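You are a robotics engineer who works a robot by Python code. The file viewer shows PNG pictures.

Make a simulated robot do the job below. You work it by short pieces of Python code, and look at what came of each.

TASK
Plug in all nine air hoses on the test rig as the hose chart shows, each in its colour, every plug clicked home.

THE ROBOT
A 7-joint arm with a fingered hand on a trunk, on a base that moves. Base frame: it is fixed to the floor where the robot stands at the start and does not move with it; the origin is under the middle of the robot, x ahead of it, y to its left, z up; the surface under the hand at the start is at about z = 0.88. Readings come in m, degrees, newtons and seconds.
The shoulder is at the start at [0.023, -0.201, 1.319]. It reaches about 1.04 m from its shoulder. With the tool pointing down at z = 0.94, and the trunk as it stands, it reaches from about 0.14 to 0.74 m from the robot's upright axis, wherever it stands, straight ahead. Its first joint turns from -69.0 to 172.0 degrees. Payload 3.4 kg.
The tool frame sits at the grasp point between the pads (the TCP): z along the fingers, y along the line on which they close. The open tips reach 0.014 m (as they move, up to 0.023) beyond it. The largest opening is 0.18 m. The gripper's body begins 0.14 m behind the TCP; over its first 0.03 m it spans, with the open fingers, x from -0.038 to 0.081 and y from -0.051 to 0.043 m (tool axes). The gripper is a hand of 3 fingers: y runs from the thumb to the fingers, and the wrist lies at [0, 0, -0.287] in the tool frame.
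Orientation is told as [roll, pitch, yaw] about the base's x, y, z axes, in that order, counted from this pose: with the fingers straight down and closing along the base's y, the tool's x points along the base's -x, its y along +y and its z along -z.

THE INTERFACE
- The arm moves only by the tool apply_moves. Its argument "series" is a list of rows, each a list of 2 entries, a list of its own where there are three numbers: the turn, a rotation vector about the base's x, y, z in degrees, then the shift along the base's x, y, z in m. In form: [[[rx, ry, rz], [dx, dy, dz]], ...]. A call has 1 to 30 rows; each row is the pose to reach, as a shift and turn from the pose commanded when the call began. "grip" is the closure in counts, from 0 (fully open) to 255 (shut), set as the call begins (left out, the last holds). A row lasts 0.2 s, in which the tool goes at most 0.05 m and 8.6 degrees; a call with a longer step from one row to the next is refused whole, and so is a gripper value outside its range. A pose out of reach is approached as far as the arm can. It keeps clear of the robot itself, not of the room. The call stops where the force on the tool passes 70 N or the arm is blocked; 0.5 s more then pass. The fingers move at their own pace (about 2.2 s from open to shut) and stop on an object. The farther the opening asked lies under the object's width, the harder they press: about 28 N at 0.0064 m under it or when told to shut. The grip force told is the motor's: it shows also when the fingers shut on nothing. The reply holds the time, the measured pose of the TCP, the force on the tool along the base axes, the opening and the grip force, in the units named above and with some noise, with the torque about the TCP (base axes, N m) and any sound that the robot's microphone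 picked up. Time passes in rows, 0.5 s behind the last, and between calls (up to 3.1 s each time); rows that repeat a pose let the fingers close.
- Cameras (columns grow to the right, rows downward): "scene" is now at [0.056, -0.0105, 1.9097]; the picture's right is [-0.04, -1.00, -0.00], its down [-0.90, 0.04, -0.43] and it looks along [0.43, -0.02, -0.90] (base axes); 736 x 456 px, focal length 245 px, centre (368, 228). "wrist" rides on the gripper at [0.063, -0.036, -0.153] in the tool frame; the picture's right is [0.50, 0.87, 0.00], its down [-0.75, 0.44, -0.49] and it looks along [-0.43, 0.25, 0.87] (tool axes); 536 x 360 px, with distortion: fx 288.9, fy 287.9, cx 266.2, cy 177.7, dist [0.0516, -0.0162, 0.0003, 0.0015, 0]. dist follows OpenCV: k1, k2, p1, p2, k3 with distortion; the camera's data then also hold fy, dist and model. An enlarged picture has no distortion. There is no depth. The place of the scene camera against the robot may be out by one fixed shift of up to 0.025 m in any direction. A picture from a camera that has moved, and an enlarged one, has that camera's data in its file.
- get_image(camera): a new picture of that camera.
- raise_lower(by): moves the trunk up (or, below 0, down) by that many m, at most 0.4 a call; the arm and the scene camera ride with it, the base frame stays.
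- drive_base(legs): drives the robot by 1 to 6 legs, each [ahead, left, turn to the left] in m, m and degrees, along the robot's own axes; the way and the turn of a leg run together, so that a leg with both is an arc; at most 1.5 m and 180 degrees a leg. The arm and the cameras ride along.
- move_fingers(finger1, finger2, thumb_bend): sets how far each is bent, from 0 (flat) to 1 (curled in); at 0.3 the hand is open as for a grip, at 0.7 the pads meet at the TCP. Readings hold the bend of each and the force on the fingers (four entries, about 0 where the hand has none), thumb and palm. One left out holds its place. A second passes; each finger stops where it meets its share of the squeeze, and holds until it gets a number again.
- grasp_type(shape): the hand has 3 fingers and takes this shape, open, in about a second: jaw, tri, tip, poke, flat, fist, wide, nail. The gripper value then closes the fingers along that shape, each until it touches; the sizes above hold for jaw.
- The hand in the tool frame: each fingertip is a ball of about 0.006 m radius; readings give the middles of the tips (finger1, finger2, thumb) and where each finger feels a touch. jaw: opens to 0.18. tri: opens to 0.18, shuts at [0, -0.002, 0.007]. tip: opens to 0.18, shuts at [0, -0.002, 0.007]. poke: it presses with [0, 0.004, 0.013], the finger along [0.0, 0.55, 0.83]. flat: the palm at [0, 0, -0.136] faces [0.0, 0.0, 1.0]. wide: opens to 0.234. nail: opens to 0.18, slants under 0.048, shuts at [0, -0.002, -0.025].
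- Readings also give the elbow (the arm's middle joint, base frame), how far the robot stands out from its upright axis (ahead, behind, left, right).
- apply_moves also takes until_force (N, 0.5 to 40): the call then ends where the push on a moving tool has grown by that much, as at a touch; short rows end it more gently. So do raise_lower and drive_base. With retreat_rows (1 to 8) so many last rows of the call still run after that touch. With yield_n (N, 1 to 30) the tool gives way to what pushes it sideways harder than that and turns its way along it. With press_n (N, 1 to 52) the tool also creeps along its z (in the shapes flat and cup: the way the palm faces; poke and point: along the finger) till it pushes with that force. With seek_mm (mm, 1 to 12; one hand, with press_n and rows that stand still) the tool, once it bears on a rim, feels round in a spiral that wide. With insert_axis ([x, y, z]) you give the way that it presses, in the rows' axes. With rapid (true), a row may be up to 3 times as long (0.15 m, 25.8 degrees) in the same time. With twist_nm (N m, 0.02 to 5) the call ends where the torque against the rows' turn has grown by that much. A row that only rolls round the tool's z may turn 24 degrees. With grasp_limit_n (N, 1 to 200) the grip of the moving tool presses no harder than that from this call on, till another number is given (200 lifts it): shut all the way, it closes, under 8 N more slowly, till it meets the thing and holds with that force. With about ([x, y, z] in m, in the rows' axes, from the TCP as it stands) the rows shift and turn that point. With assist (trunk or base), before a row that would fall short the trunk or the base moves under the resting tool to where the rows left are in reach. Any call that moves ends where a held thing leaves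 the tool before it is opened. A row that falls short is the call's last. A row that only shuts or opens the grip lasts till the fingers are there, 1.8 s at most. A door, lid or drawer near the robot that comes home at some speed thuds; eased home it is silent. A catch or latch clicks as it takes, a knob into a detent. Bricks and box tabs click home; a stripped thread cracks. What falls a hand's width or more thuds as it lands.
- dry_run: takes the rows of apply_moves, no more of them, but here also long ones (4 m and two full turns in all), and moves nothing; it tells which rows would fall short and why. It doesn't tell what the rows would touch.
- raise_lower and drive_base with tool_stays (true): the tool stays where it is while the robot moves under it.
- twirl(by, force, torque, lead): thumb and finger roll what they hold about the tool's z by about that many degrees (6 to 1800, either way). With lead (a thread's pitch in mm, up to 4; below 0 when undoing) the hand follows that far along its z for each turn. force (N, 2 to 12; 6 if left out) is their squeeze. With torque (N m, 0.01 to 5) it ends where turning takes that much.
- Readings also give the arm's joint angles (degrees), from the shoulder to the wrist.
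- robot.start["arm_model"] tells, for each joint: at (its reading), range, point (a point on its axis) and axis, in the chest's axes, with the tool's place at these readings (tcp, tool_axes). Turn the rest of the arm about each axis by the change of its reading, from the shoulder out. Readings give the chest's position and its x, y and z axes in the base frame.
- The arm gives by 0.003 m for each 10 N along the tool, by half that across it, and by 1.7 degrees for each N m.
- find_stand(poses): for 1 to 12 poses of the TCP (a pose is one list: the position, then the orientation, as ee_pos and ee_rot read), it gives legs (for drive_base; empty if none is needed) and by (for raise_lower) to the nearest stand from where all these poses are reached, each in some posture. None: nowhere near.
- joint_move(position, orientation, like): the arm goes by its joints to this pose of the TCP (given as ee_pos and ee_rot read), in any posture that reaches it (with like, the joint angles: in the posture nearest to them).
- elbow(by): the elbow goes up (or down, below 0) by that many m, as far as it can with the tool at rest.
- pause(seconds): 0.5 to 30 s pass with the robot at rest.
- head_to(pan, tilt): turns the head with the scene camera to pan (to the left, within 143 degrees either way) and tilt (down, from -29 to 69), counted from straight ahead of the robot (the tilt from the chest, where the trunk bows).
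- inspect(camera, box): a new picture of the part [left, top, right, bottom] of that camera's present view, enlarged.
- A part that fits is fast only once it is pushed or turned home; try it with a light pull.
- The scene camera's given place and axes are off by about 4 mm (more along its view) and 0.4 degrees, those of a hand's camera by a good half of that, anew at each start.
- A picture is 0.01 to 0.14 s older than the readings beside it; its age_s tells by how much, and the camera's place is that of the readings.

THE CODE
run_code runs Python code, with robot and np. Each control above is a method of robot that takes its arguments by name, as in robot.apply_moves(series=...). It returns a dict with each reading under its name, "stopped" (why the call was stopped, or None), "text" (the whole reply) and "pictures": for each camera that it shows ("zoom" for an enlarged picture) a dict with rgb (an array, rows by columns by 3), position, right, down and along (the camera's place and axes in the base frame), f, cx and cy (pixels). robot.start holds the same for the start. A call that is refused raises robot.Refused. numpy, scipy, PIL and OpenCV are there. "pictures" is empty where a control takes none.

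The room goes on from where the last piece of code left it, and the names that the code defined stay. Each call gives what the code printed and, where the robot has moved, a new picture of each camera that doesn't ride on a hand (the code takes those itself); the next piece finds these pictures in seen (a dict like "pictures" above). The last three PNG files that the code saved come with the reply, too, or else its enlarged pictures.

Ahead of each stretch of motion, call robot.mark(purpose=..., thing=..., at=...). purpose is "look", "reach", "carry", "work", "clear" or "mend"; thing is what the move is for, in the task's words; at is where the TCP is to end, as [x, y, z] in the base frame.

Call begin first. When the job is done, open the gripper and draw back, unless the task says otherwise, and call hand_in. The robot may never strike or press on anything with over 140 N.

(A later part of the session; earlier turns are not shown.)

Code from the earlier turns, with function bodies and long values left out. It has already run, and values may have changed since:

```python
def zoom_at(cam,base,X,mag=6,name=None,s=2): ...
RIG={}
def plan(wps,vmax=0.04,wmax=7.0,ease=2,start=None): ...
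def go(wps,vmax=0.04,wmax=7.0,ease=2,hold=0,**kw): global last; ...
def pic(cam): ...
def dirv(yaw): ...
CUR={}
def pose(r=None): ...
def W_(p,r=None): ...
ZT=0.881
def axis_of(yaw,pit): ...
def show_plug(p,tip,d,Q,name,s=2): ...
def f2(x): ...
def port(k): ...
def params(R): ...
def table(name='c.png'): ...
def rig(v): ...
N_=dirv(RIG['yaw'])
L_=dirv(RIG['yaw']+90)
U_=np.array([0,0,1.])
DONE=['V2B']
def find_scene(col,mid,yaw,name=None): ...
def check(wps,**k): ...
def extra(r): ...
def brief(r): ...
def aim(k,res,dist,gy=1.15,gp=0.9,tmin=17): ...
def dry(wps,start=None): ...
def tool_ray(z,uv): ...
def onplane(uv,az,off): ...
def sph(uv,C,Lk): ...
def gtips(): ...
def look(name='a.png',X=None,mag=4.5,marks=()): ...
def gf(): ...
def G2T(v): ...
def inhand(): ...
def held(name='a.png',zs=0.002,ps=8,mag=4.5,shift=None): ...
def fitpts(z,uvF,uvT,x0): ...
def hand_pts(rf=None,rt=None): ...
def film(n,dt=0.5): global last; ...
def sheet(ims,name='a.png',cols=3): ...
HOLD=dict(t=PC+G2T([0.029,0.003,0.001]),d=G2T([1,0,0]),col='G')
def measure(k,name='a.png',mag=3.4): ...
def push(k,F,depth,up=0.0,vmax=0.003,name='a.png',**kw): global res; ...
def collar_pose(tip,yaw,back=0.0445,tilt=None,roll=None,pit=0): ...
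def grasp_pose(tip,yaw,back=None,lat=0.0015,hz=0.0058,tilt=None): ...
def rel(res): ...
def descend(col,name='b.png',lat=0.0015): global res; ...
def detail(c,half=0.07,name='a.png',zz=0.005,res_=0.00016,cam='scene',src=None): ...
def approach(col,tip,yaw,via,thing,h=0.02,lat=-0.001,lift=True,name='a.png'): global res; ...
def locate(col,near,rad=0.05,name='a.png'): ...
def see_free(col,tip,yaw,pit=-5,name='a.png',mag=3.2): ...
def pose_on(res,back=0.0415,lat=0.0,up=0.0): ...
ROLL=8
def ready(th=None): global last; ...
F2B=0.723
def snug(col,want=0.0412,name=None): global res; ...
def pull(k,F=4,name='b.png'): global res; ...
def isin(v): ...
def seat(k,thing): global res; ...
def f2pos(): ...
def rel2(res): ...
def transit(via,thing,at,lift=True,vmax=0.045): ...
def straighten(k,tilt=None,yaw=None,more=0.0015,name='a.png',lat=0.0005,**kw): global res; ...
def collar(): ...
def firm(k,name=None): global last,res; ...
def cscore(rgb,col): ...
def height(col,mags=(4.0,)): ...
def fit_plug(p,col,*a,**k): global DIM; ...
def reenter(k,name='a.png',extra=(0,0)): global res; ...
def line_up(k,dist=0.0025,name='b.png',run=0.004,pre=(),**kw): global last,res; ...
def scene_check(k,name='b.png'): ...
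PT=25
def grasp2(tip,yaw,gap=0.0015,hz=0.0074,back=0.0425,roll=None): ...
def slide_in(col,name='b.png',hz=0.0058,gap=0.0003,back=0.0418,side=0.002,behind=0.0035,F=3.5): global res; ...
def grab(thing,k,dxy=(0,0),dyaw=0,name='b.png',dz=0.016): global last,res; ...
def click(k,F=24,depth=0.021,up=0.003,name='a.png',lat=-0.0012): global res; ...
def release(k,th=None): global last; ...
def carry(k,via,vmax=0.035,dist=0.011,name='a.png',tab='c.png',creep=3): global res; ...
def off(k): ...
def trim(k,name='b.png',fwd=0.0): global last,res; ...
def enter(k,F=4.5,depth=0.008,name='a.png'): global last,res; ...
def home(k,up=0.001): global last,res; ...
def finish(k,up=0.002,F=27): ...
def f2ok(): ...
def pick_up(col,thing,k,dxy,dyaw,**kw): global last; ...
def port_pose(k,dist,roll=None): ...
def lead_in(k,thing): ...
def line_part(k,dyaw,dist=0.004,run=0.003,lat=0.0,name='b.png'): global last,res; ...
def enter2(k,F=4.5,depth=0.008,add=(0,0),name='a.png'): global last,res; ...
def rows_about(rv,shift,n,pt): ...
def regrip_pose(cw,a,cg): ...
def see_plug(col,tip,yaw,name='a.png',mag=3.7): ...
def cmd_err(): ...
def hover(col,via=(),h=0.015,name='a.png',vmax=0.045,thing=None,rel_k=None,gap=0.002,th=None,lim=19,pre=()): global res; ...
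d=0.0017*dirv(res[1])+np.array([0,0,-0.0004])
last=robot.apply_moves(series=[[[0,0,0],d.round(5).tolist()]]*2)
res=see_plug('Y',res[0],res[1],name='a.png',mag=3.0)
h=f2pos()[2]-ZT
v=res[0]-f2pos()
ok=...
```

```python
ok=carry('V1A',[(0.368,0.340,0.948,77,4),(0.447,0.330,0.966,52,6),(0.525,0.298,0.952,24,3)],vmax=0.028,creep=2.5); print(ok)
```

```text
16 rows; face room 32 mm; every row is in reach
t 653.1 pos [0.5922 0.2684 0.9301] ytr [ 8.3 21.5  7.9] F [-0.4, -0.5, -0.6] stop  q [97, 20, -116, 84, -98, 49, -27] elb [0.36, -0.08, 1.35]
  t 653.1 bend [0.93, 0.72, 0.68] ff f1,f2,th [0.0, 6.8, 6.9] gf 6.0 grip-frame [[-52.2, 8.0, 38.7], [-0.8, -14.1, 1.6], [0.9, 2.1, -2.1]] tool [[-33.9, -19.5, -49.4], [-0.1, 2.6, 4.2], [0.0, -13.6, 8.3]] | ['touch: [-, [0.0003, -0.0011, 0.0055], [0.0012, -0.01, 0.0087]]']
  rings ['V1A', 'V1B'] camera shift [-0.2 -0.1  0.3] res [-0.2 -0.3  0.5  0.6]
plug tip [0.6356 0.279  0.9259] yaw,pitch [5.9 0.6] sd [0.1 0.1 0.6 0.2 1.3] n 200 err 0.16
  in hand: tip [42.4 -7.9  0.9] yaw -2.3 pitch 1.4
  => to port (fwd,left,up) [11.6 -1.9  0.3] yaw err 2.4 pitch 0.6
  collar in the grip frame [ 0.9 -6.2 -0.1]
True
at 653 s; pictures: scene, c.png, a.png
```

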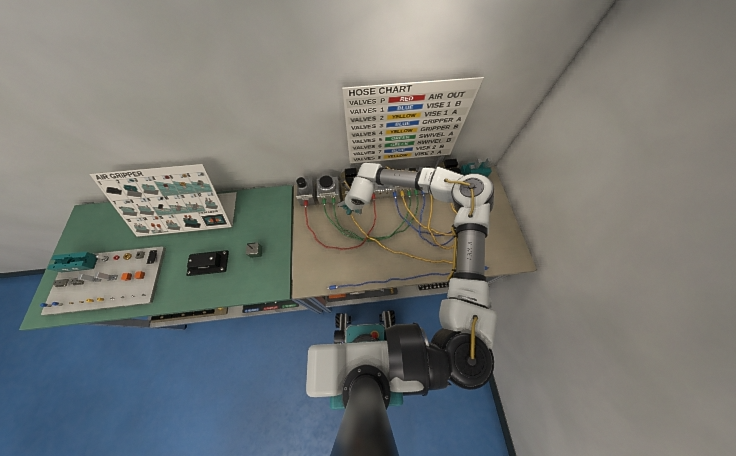

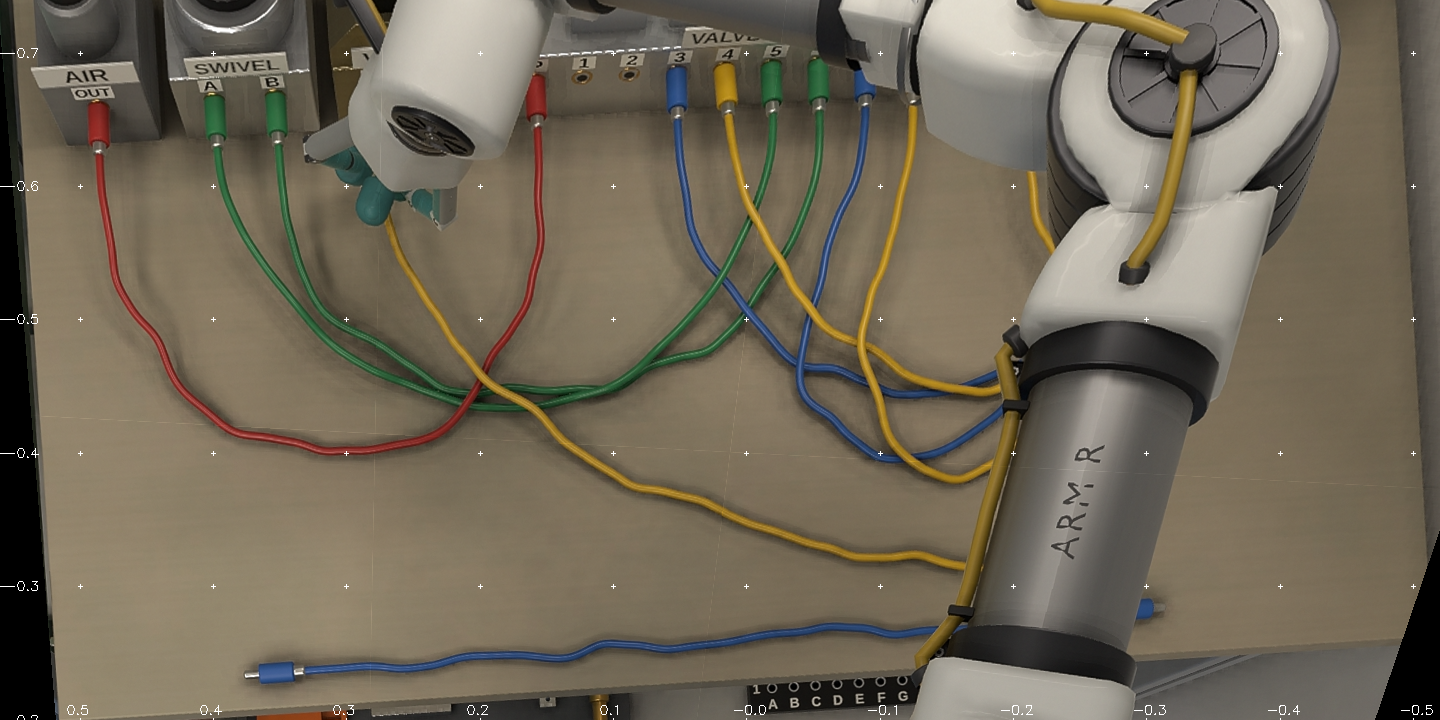

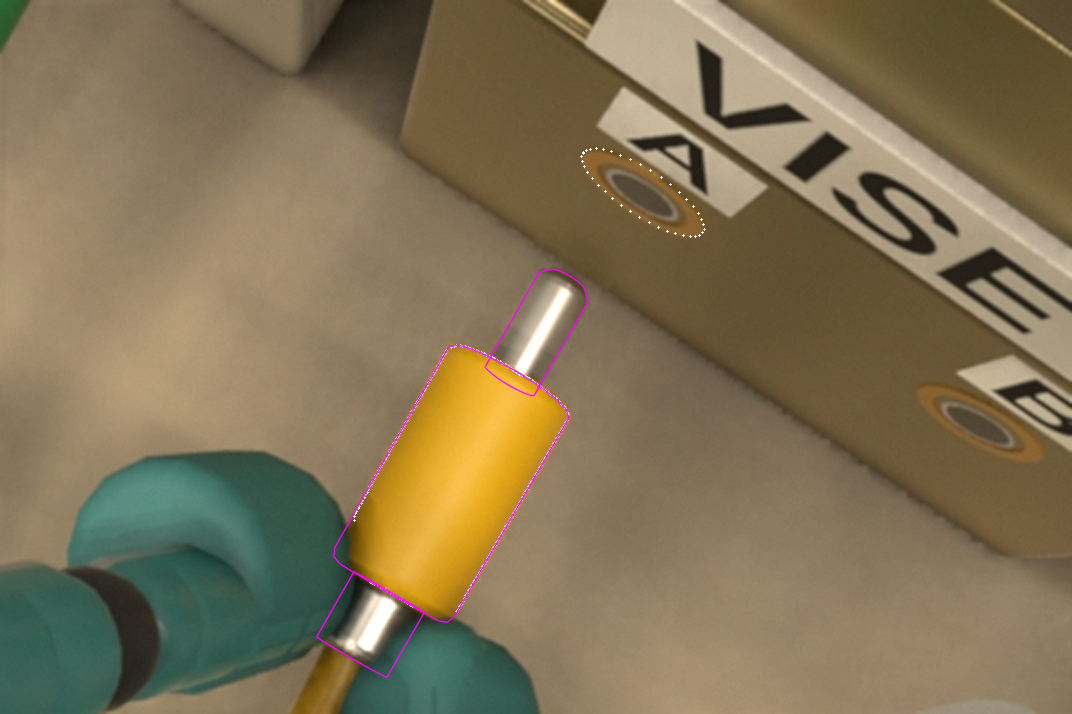

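```python
def lead_in2(k,thing,dist=0.004,run=0.0035):
    "line up and enter; the arm's play since the steady forward run of the carry is allowed for"
    global res,last
    robot.mark(purpose='work',thing=thing,at=(port_pose(k,-0.012)[0]).tolist())
    P0=pose()[0]; Pp,ap=port_pose(k,dist); rows,_=plan([(Pp-N_*run,ap)],vmax=0.005,wmax=3,ease=0)
    e=rows[-1]; rows+=[[e[0],(np.array(e[1])+N_*run*f).round(5).tolist()] for f in (0.55,1.0)]
    last=robot.apply_moves(series=rows); brief(last); extra(last); gf(); cmd=P0+np.array(rows[-1][1])
    res=measure(k,'b.png',mag=2.8); collar(); v=off(k); e=rig(pose()[0]-cmd); print('  play',(e*1e3).round(1))
    if abs(res[1]-RIG['yaw'])>5 or abs(res[2])>6 or v[0]<0.0005: print('NOT LINED UP'); return False
    aim=v+0.7*e
    if np.hypot(aim[1],aim[2])>0.0022:
        d=L_*aim[1]+U_*aim[2]+N_*max(0,v[0]-0.003)
        last=robot.apply_moves(series=[[[0,0,0],(d*f).round(5).tolist()] for f in (0.6,1)]); brief(last); cmd=cmd+d
        res=measure(k,'b.png',mag=2.8); v=off(k); e=rig(pose()[0]-cmd); print('  play',(e*1e3).round(1)); aim=v+0.7*e
        if np.hypot(aim[1],aim[2])>0.0022: print('NOT CENTRED'); return False
    v=enter2(k,F=4,add=(0.7*e[1],0.7*e[2]))
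    if not (v[0]<-0.0028 and abs(res[1]-RIG['yaw'])<8 and abs(res[2])<8): print('NOT IN'); return False
    return True
ok=lead_in2('V1A','yellow hose, plug for VISE 1 A'); print(ok)
```

```text
t 654.1 pos [0.5987 0.2688 0.9313] ytr [ 5.8 21.   7.9] F [-0.3, -1.0, 0.7] stop  q [96, 19, -115, 82, -97, 50, -26] elb [0.36, -0.07, 1.35]
  t 654.1 bend [0.93, 0.72, 0.68] ff f1,f2,th [0.0, 6.7, 6.9] gf 7.1 grip-frame [[-52.2, 8.0, 38.7], [-0.8, -14.1, 1.6], [0.9, 2.1, -2.1]] tool [[-33.9, -19.5, -49.4], [-0.1, 2.6, 4.2], [0.0, -13.6, 8.3]] | ['touch: [-, [-0.0005, -0.0008, 0.0053], [0.0009, -0.0098, 0.0084]]']
  rings ['V1A', 'V1B'] camera shift [0.9 1.2 0.1] res [-0.1 -0.1  0.2  0.1]
plug tip [0.6434 0.2791 0.9267] yaw,pitch [3.8 0.3] sd [0.1 0.1 0.6 0.2 1.3] n 203 err 0.2
  in hand: tip [42.4 -7.7  1. ] yaw -2.0 pitch 1.6
  => to port (fwd,left,up) [ 3.8 -1.5 -0.5] yaw err 0.2 pitch 0.3
  collar in the grip frame [ 0.9 -6.2 -0.1]
  play [-0.9  0.   0.4]
t 655.9 pos [0.6077 0.2675 0.9312] ytr [ 5.9 21.   8. ] F [0.8, 0.2, -0.3] stop stopped in row 6: the force on the tool changed by as much a q [96, 19, -115, 80, -96, 50, -28] elb [0.36, -0.07, 1.34]
  t 655.9 bend [0.93, 0.72, 0.68] ff f1,f2,th [0.0, 5.0, 5.5] gf 5.2 grip-frame [[-52.2, 8.0, 38.7], [-0.6, -15.3, 1.7], [1.2, 1.8, -1.9]] tool [[-33.9, -19.5, -49.4], [0.1, 3.8, 4.2], [0.4, -13.3, 8.2]] | ['touch: [-, [0.0004, -0.0008, 0.0046], [0.0009, -0.0092, 0.008]]']
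  rings ['V1B'] camera shift [ 1.  1. -0.] res [-0.  -0.1]
plug tip [0.6527 0.2777 0.9261] yaw,pitch [ 5.4 -0.4] sd [0.1 0.1 0.5 0.2 1.2] n 210 err 0.18
  in hand: tip [42.6 -7.7  0.7] yaw -0.5 pitch 0.7
  => to port (fwd,left,up) [-5.4  0.4  0.1] yaw err 1.9 pitch -0.4
  collar in the grip frame [ 1.1 -7.3  0.2]
True
at 656 s; pictures: scene, b.png, a.png
```

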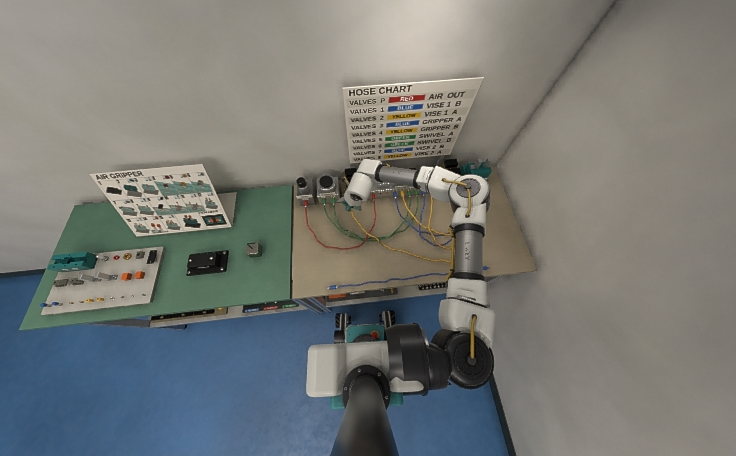

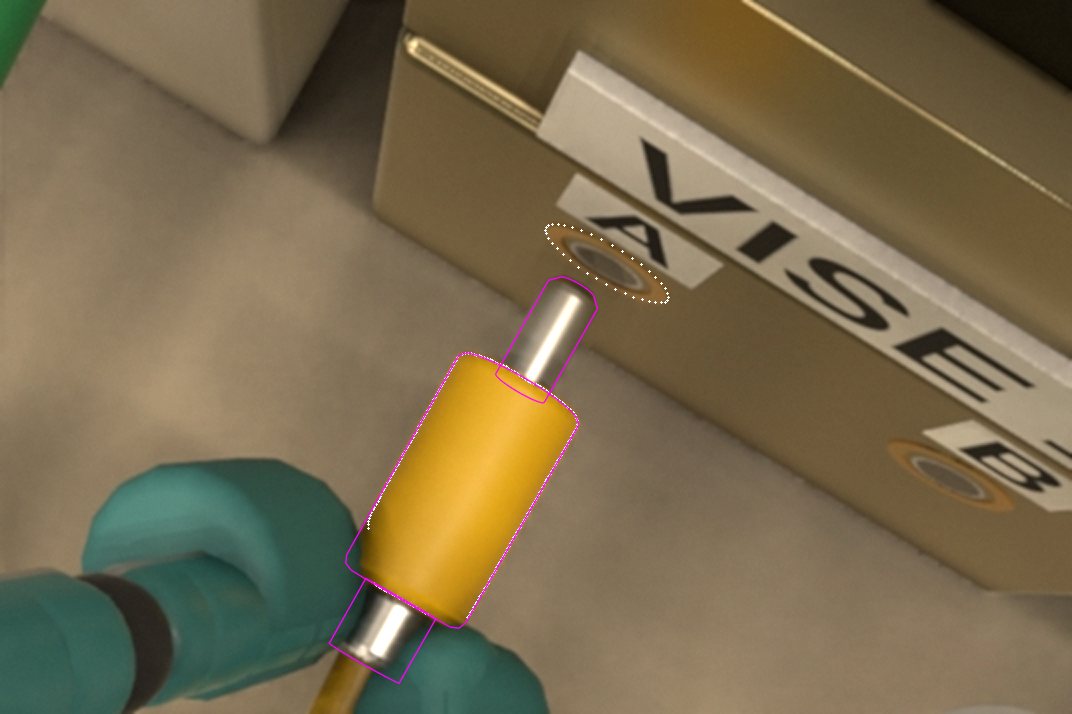

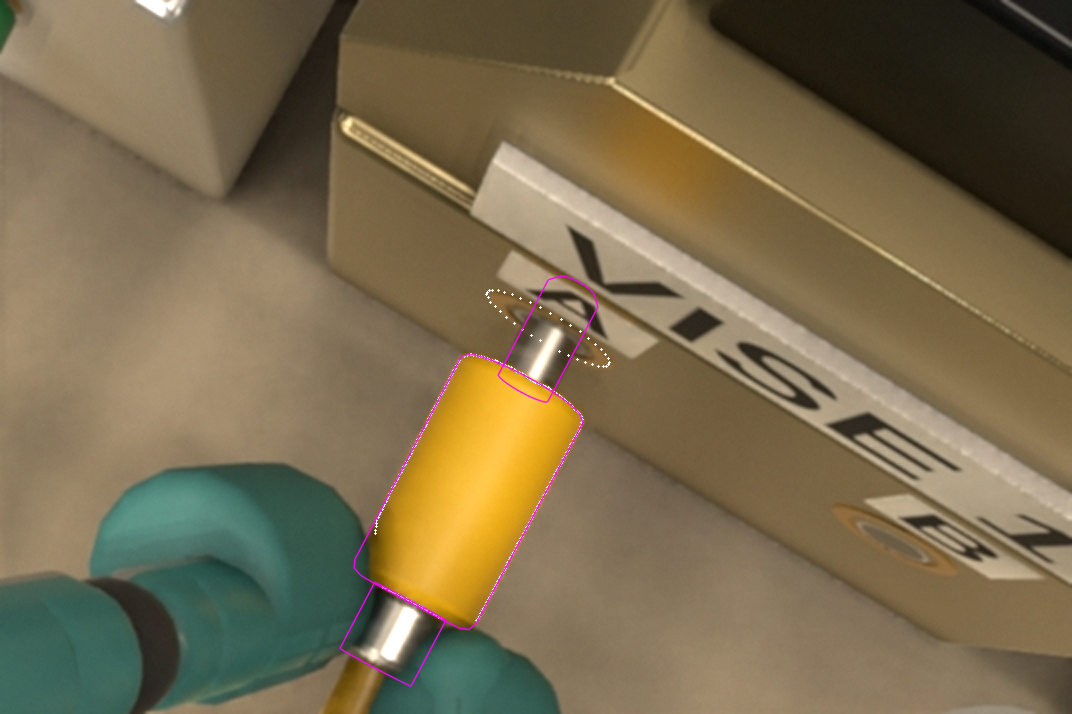

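```python
def home2(k,up=None,F=30):
    "the nipple is in: square the plug, firm the pinch, press home, pull"
    global res,last
    d=L_*(0.001+0.03*np.radians(res[1]-RIG['yaw']))+U_*(0.02*np.radians(res[2]))+N_*0.0015
    last=robot.apply_moves(series=[[[0,0,0],d.round(5).tolist()]],grasp_limit_n=200); brief(last)
    c=firm(k,'c.png'); v=rig(port(k)-res[0]); hc=c[2]+0.8*v[2]; print('  collar height with the tip on the axis %.1f'%(hc*1e3))
    if abs(hc+0.0005)>0.0035 or last['finger forces'][1]<6 or v[0]>-0.003: print('GRIP DOUBTFUL'); return False
    ye=res[1]-RIG['yaw']; res=(res[0],RIG['yaw']+0.7*(ye-1.5),0.6*res[2])
    if up is None: up=float(np.clip(0.002+hc,-0.0005,0.004))
    return finish(k,up=up,F=F)
print(home2('V1A')); print(DONE)
```

```text
t 656.9 pos [0.6072 0.2699 0.9307] ytr [ 5.8 21.   7.9] F [-0.4, -1.0, 0.3] stop  q [96, 19, -115, 80, -96, 50, -28] elb [0.36, -0.07, 1.34]
  t 657.9 bend [0.93, 0.71, 0.7] ff f1,f2,th [0.0, 10.0, 9.9] gf 9.5 grip-frame [[-52.2, 8.0, 38.7], [1.1, -17.5, 0.7], [1.0, -0.7, -2.4]] tool [[-33.9, -19.5, -49.4], [1.3, 6.0, 5.8], [0.0, -10.8, 8.6]] | ['touch: [-, [0.0009, 0.003, 0.0056], [0.001, -0.0063, 0.0084]]']
  rings ['V1B'] camera shift [ 0.1  0.7 -0. ] res [-0. -0.]
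plug tip [0.6526 0.2779 0.9265] yaw,pitch [6.5 1.8] sd [0.1 0.1 0.5 0.2 1.2] n 201 err 0.11
  in hand: tip [42.7 -9.3  1.6] yaw 0.9 pitch 2.7
  => to port (fwd,left,up) [-5.3  0.3 -0.3] yaw err 2.9 pitch 1.8
  collar in the grip frame [ 1.3 -9.9 -0.3]
  collar height with the tip on the axis -0.6
t 660.3 pos [0.617  0.2742 0.9336] ytr [ 6.5 19.9  8. ] F [-30.2, -1.3, 3.9] stop  q [94, 17, -114, 75, -93, 51, -34] elb [0.36, -0.06, 1.33]
  >> heard: snap
  t 660.3 bend [0.93, 0.7, 0.69] ff f1,f2,th [0.0, 11.6, 25.2] gf 18.1 grip-frame [[-52.2, 8.0, 38.7], [-2.8, -18.4, -1.3], [1.0, -0.7, -2.4]] tool [[-33.9, -19.5, -49.4], [-3.1, 6.9, 6.1], [0.0, -10.8, 8.6]] | ['touch: [-, [-0.0019, 0.0037, 0.0066], [0.0007, -0.0076, 0.0091]]']
plug tip [0.6576 0.2794 0.9264] yaw,pitch [3.  1.5] sd [0.1 0.1 0.5 0.2 1.2] n 177 err 0.1
  in hand: tip [ 38.8 -12.6  -0. ] yaw -3.2 pitch 4.0
  => to port (fwd,left,up) [-10.4  -0.9  -0.2] yaw err -0.5 pitch 1.5
t 662.4 pos [0.6137 0.2696 0.9307] ytr [ 5.6 21.4  8. ] F [7.1, 2.0, 1.1] stop  q [96, 19, -114, 80, -96, 50, -28] elb [0.36, -0.07, 1.34]
  >> mean force: [7.28, 1.86, 0.87]
  t 662.4 bend [0.93, 0.72, 0.7] ff f1,f2,th [0.0, 10.6, 11.3] gf 10.9 grip-frame [[-52.2, 8.0, 38.7], [-1.0, -14.8, 2.4], [0.9, -2.7, -3.0]] tool [[-33.9, -19.5, -49.4], [0.0, 3.3, 3.4], [-0.3, -8.8, 9.1]] | ['touch: [-, [-0.0003, 0.0014, 0.0087], [0.0009, -0.0082, 0.0091]]']
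  rings ['V1B'] camera shift [0.7 0.2 0. ] res [ 0.  -0.1]
plug tip [0.6588 0.2784 0.9259] yaw,pitch [5.6 2. ] sd [0.1 0.1 0.5 0.2 1.1] n 203 err 0.13
  in hand: tip [42.8 -8.1  0.6] yaw 0.3 pitch 2.5
  => to port (fwd,left,up) [-11.6   0.2   0.3] yaw err 2.1 pitch 2.0
depth after pull 11.6 mm force [7.1, 2.0, 1.1]
True
['V2B', '6', 'V2A', '8', '7', '5', '3', 'GA', 'P', 'SB', 'SA', 'AIR', 'GB', '4', 'V1A']
at 662 s; pictures: scene, c.png, b.png, a.png
```

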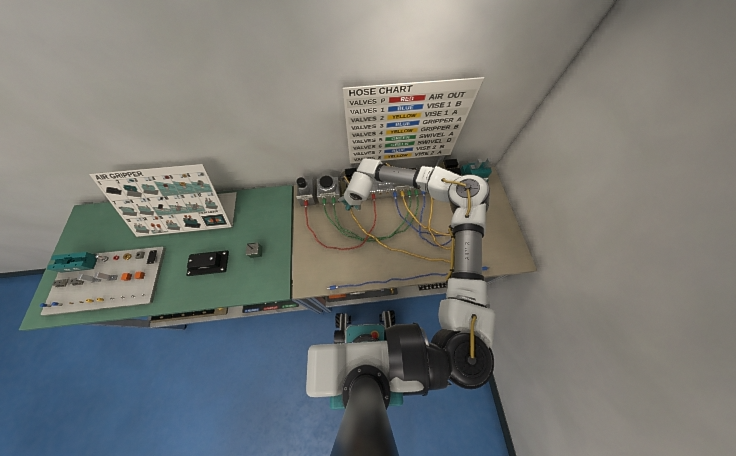

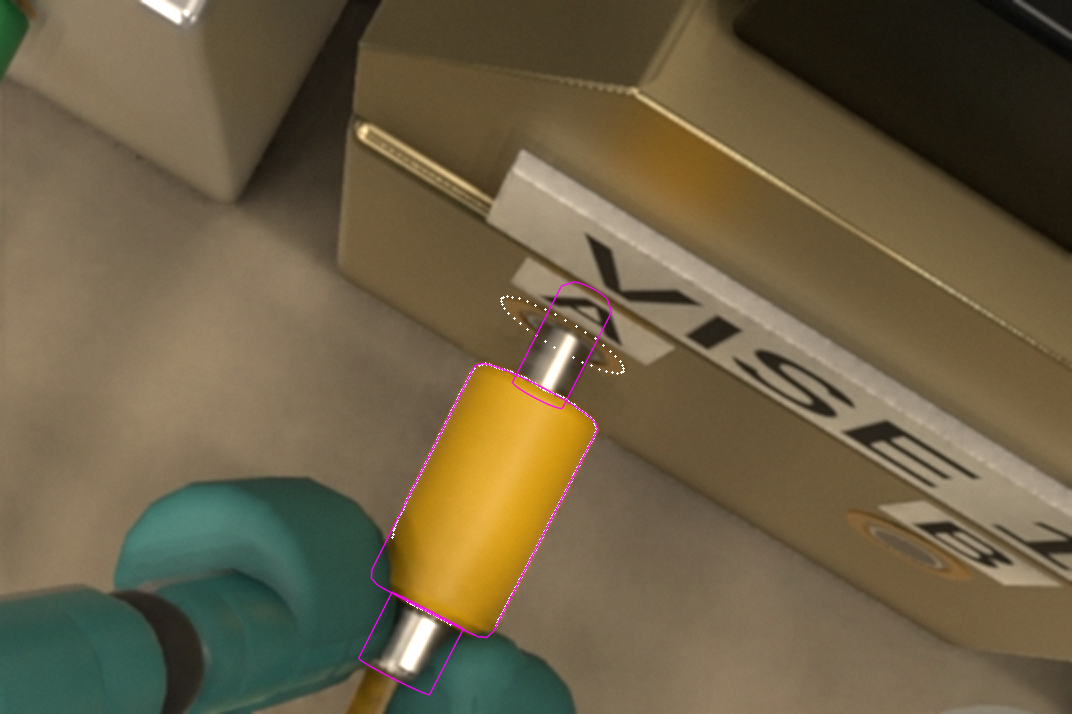

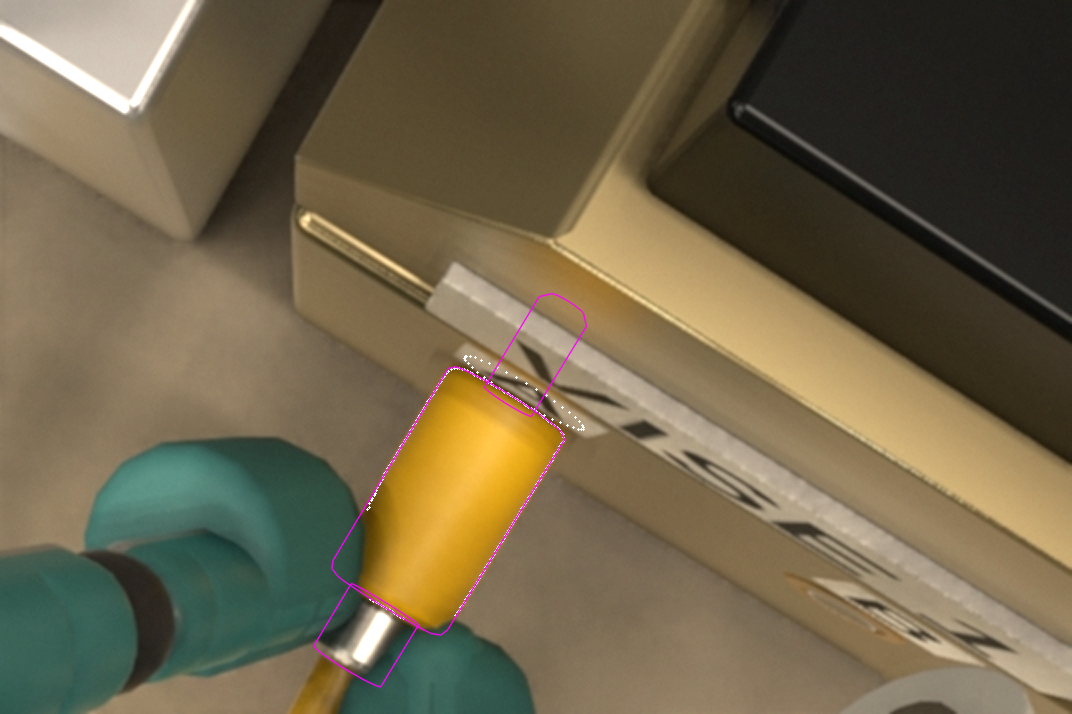

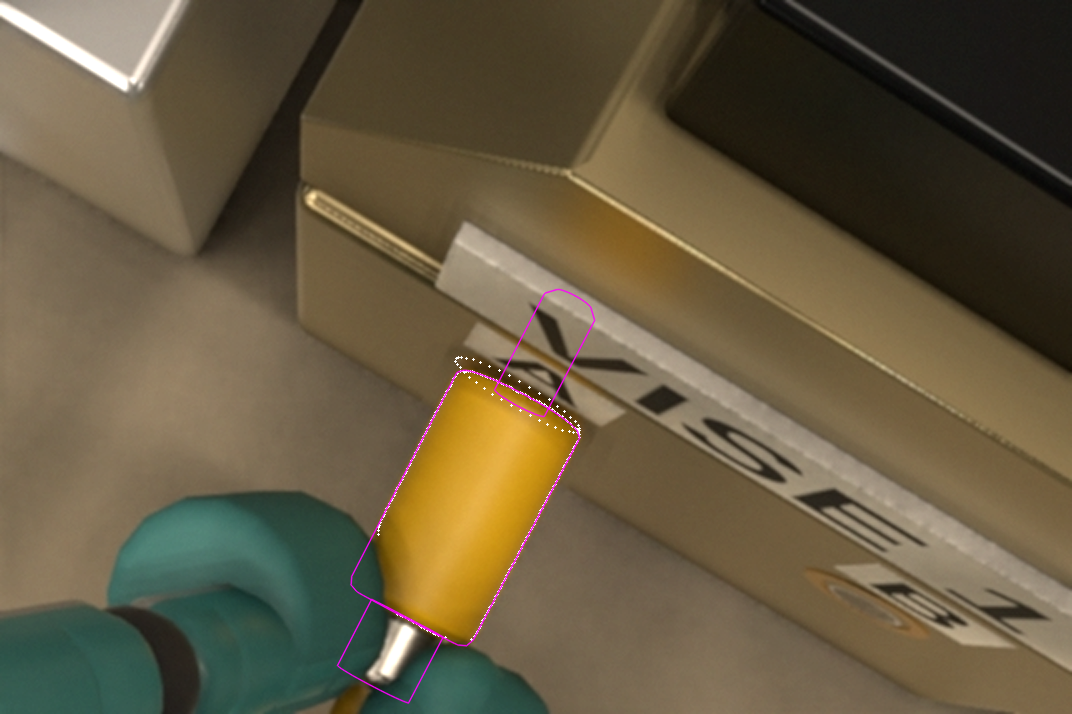

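```python
res=(np.array([0.315,-0.232,0.8884]),-92.0,0.0)
P_,R_=pose(); a0=tuple(params(R_)); G,a=grasp2(res[0],res[1],gap=0.002,hz=0.0074+0.035,back=0.05)
wps=[(P_-N_*0.008+U_*0.022-L_*0.002,a0),(np.array([0.555,0.235,0.98]),(-3,24,8)),(np.array([0.42,0.02,0.98]),(-52,24,12)),(G+[0.01,0.03,0.02],(-87,25,16)),(G,a)]
if check(wps+[grasp2(res[0],res[1])],vmax=0.045):
    release('V1A'); robot.mark(purpose='reach',thing='yellow hose, plug for VALVES 2',at=grasp2(res[0],res[1])[0].tolist())
    r=go(wps,vmax=0.045,hold=1,grasp_limit_n=19); gf(); HOLD['col']='Y'
    z=W_(zoom_at('wrist',W_(pic('wrist')),res[0]-0.022*dirv(res[1]),1.8)); CUR['z']=z
    show_plug(z,res[0],axis_of(res[1],0),np.zeros((1,2)),'a.png'); table('c.png')
```

```text
18 rows; face room 17 mm; every row is in reach
  t 663.8 bend [0.93, 0.71, 0.62] ff f1,f2,th [0.0, 0.4, 0.0] gf 0.4 grip-frame [[-52.2, 8.0, 38.7], [-1.5, -15.5, 1.8], [1.0, 14.7, -1.3]] tool [[-33.9, -19.5, -49.4], [-0.7, 4.0, 3.8], [0.4, -26.2, 7.6]] | ['touch: [-, [0.0024, 0.001, 0.0067], -]']
t 667.9 pos [ 0.3029 -0.1802  0.9289] ytr [-92.2  24.8  16.7] F [0.0, 0.5, 0.3] stop  q [101, 80, -123, 136, -132, 89, 68] elb [0.08, -0.35, 1.32]
  t 667.9 bend [0.93, 0.72, 0.62] ff f1,f2,th [0.1, 0.1, 0.0] gf 0.1 grip-frame [[-52.2, 8.0, 38.7], [-1.4, -12.1, 2.1], [0.9, 13.2, -1.6]] tool [[-33.9, -19.5, -49.4], [-0.5, 0.6, 3.5], [0.2, -24.7, 7.8]] | []
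at 668 s; pictures: scene, a.png, c.png
```

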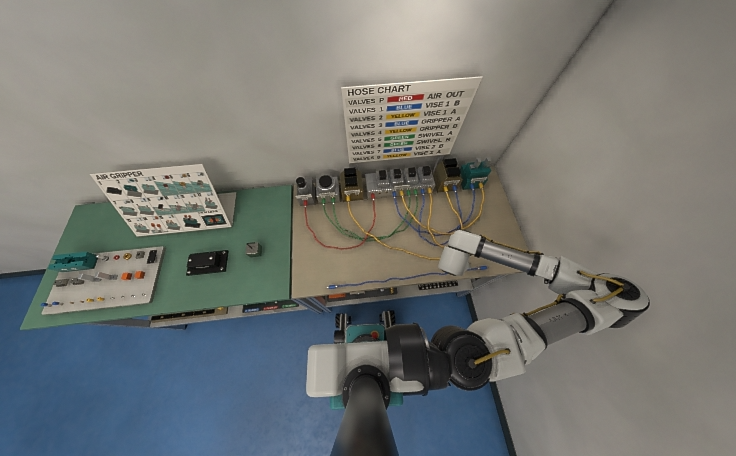

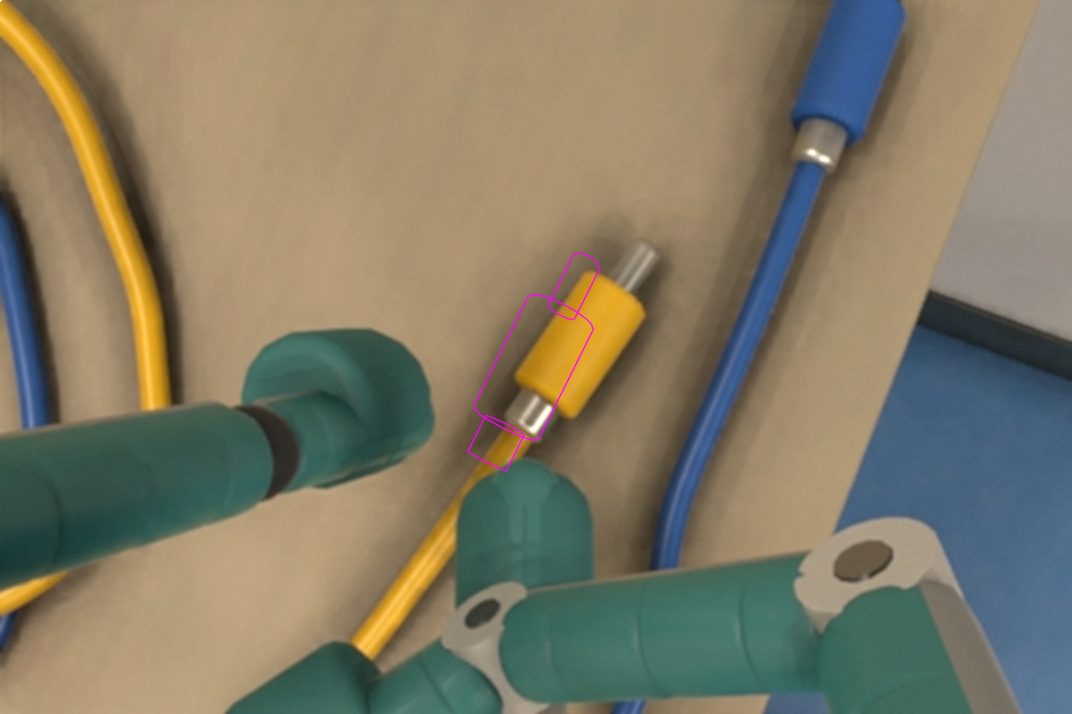

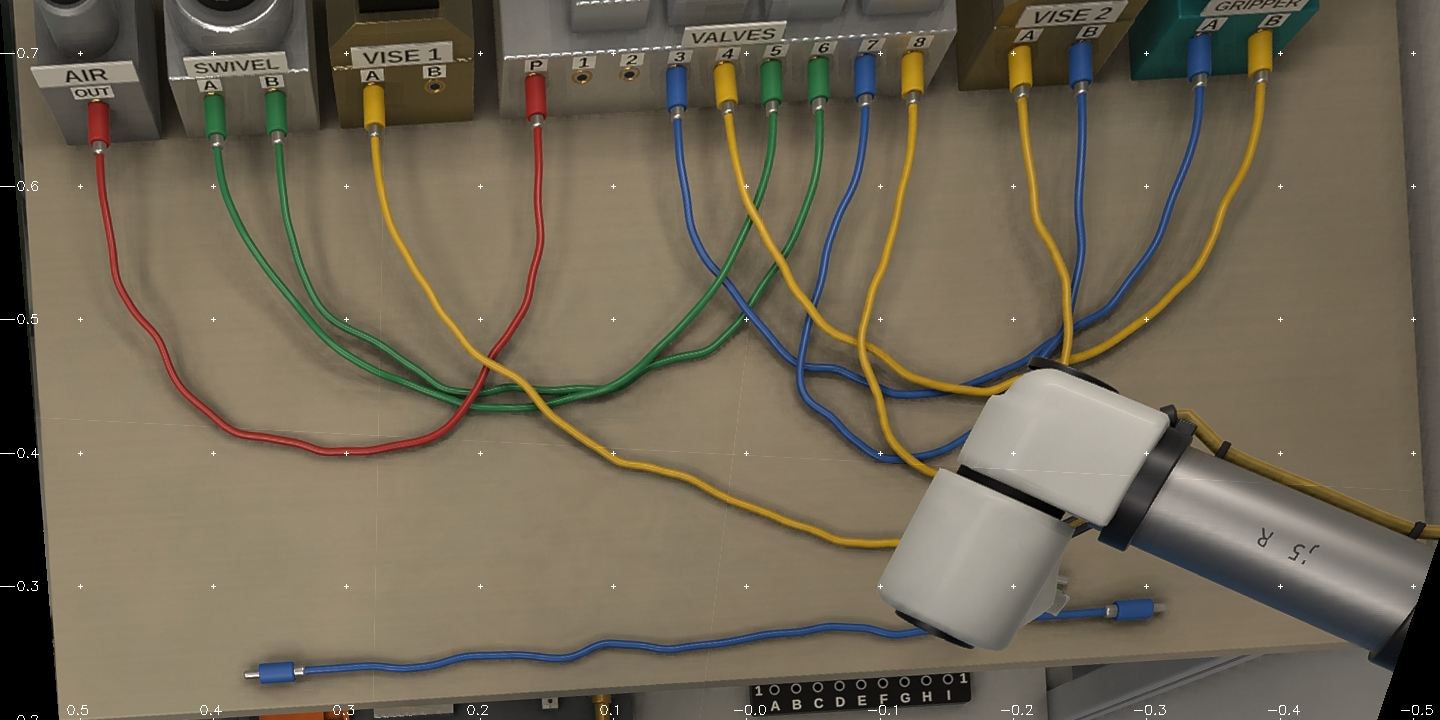

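```python
g=res[0]+0.007*dirv(-92)-0.012*dirv(-2)
res=see_plug('Y',g,-100,name='a.png',mag=2.6); res=see_plug('Y',res[0],res[1],name='a.png',mag=2.6); rel2(res); print(f2ok())
```

```text
plug tip [ 0.3047 -0.2394  0.8884] yaw,pitch [-100.2   -0.8] sd [0.1 0.1 0.4 0.2 0.6] n 234 err 0.13
plug tip [ 0.3047 -0.2394  0.8884] yaw,pitch [-100.1   -0.8] sd [0.1 0.1 0.4 0.2 0.6] n 233 err 0.13
  vs finger2: tip ahead 56.5, axis left 11.2 (10.3 = touch), collar above -36.4; f2 height 44.1
True
at 668 s; pictures: a.png
```

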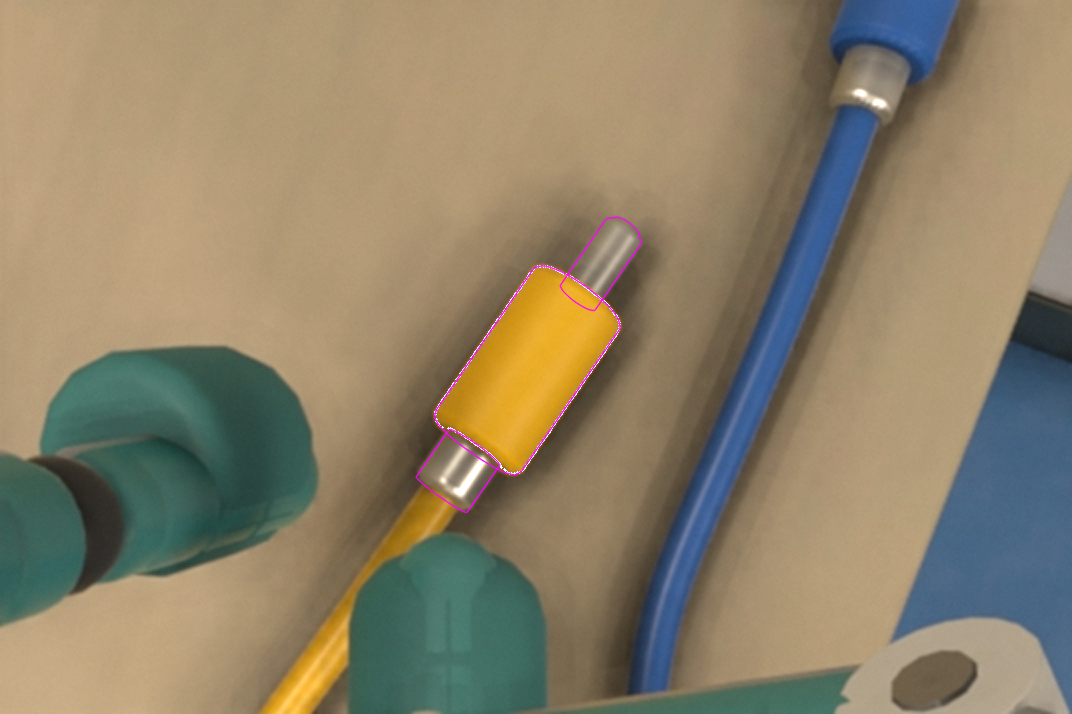

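```python
Gc,a=grasp2(res[0],res[1]); print(check([(Gc,a)],vmax=0.01))
ok=slide_in('Y',hz=0.0056,back=0.0415,name='a.png'); print(ok)
if ok and f2pos()[2]-ZT<0.0068: ok=grab('yellow hose, plug for VALVES 2','2',(0.003,0.0),3,dz=0.018); print(ok)
```

```text
6 rows; face room 320 mm; every row is in reach
True
t 671.0 pos [ 0.3023 -0.1966  0.8896] ytr [-100.2   25.    17.1] F [1.1, -0.4, 2.2] stop  q [95, 76, -124, 131, -134, 87, 77] elb [0.11, -0.34, 1.31]
  t 671.0 bend [0.93, 0.72, 0.62] ff f1,f2,th [0.1, 2.3, 0.0] gf 1.0 grip-frame [[-52.2, 8.0, 38.7], [-1.6, -11.9, 2.6], [0.9, 13.2, -1.6]] tool [[-33.9, -19.5, -49.4], [-0.5, 0.4, 3.0], [0.2, -24.7, 7.8]] | ['touch: [-, [-0.006, 0.0077, 0.0045], -]']
plug tip [ 0.3064 -0.2409  0.8893] yaw,pitch [-100.5   -0.5] sd [0.1 0.1 0.3 0.2 0.5] n 258 err 0.29
  in hand: tip [40.4 -0.2 -0.4] yaw -0.4 pitch -3.3
  vs finger2: tip ahead 41.2, axis left 11.3 (10.3 = touch), collar above 3.9; f2 height 4.8
False
at 671 s; pictures: scene, a.png
```

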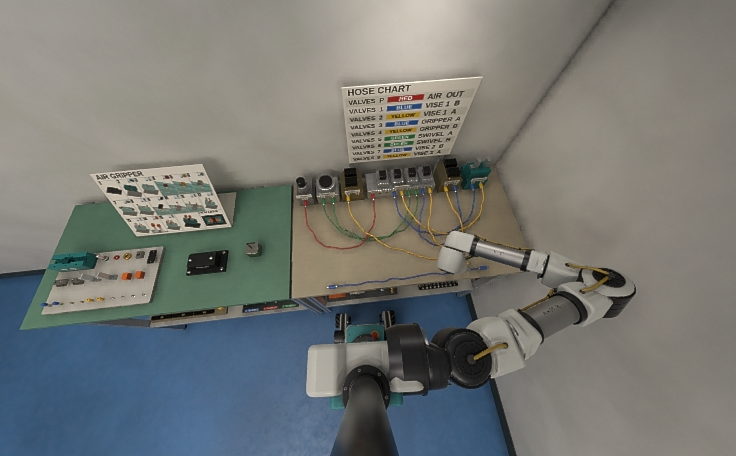

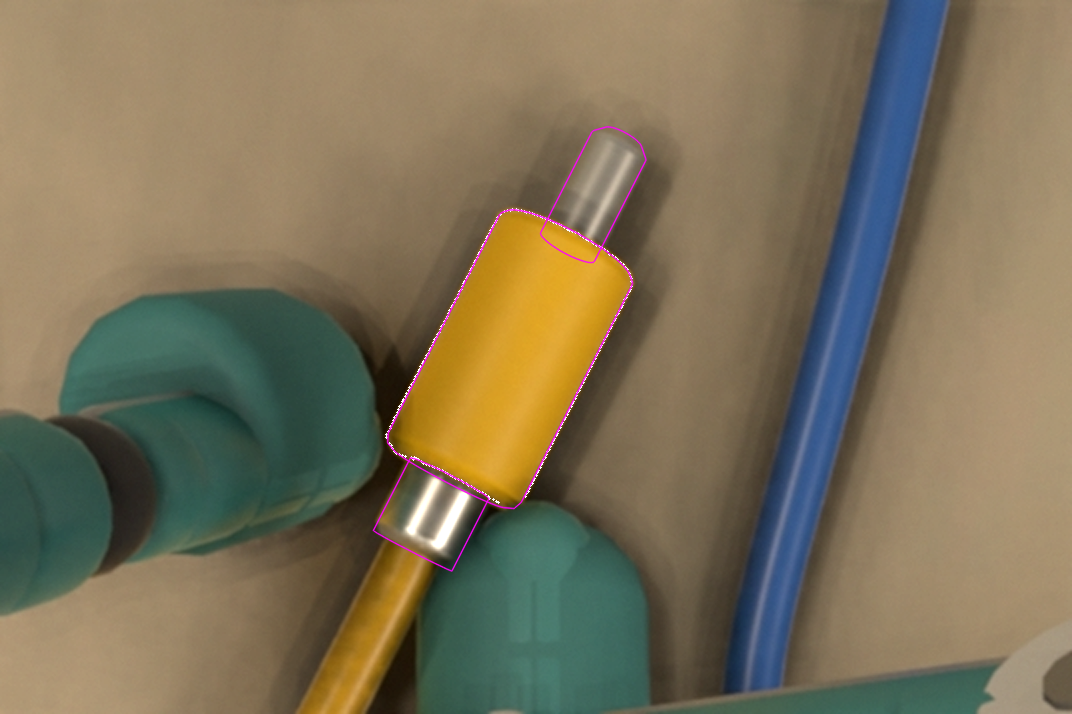

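```python
last=robot.apply_moves(series=[[[0,0,0],[0,0.0002,0.0011]]]*2); brief(last); gf()
res=see_plug('Y',res[0],res[1],name='a.png',mag=3.0); rel2(res)
h=f2pos()[2]-ZT; v=res[0]-f2pos()
if last['finger forces'][1]<1.2 and 0.0049<h<0.0068 and 0.0406<v@dirv(res[1])<0.0436:
    ok=grab('yellow hose, plug for VALVES 2','2',(0.003,0.0),3,dz=0.018); print(ok)
```

```text
t 672.0 pos [ 0.3015 -0.1977  0.8897] ytr [-100.2   25.    17.1] F [1.1, -0.5, 2.2] stop  q [95, 76, -123, 131, -133, 87, 77] elb [0.11, -0.34, 1.31]
  t 672.0 bend [0.93, 0.72, 0.62] ff f1,f2,th [0.1, 1.9, 0.1] gf 0.6 grip-frame [[-52.2, 8.0, 38.7], [-2.4, -11.7, 1.6], [0.9, 13.2, -1.6]] tool [[-33.9, -19.5, -49.4], [-1.6, 0.2, 3.6], [0.2, -24.7, 7.8]] | ['touch: [-, [-0.0086, 0.0092, 0.0038], -]']
plug tip [ 0.3055 -0.2414  0.8886] yaw,pitch [-100.4   -0.9] sd [0.1 0.1 0.3 0.2 0.5] n 266 err 0.23
  vs finger2: tip ahead 40.7, axis left 11.1 (10.3 = touch), collar above 3.0; f2 height 4.9
at 672 s; pictures: scene, a.png
```

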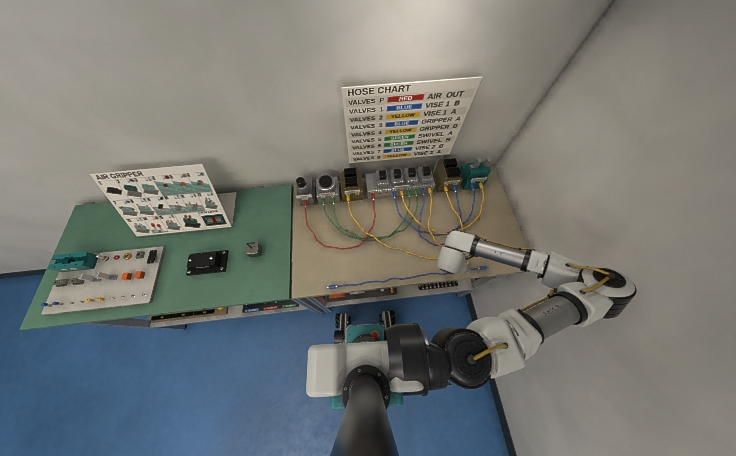

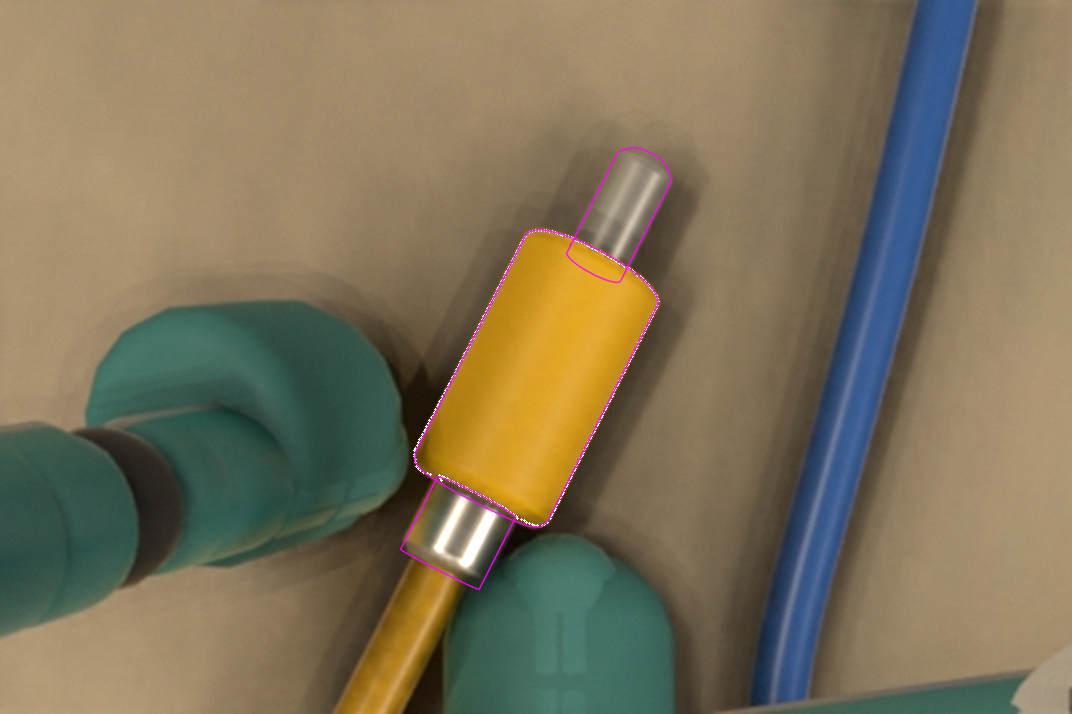

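```python
last=robot.apply_moves(series=[[[0,0,0],[0.0002,0.0007,0.0010]]]*2); brief(last); gf()
res=see_plug('Y',res[0],res[1],name='a.png',mag=3.0); rel2(res)
h=f2pos()[2]-ZT; v=res[0]-f2pos()
if last['finger forces'][1]<1.5 and 0.0049<h<0.0068 and 0.0404<v@dirv(res[1])<0.0436:
    ok=grab('yellow hose, plug for VALVES 2','2',(0.003,0.0),3,dz=0.018); print(ok)
```

```text
t 673.1 pos [ 0.3016 -0.1952  0.8897] ytr [-100.2   25.    17.1] F [0.2, -0.5, 0.5] stop  q [95, 76, -123, 131, -133, 87, 77] elb [0.11, -0.34, 1.31]
  t 673.1 bend [0.93, 0.72, 0.62] ff f1,f2,th [0.0, 0.0, 0.0] gf 0.0 grip-frame [[-52.2, 8.0, 38.7], [0.4, -12.6, 2.3], [0.9, 13.2, -1.6]] tool [[-33.9, -19.5, -49.4], [1.2, 1.1, 4.0], [0.2, -24.7, 7.8]] | []
plug tip [ 0.308  -0.2411  0.8885] yaw,pitch [-99.5  -1.1] sd [0.1 0.1 0.3 0.2 0.5] n 260 err 0.2
  vs finger2: tip ahead 42.6, axis left 13.1 (10.3 = touch), collar above 2.9; f2 height 4.9
at 673 s; pictures: scene, a.png
```

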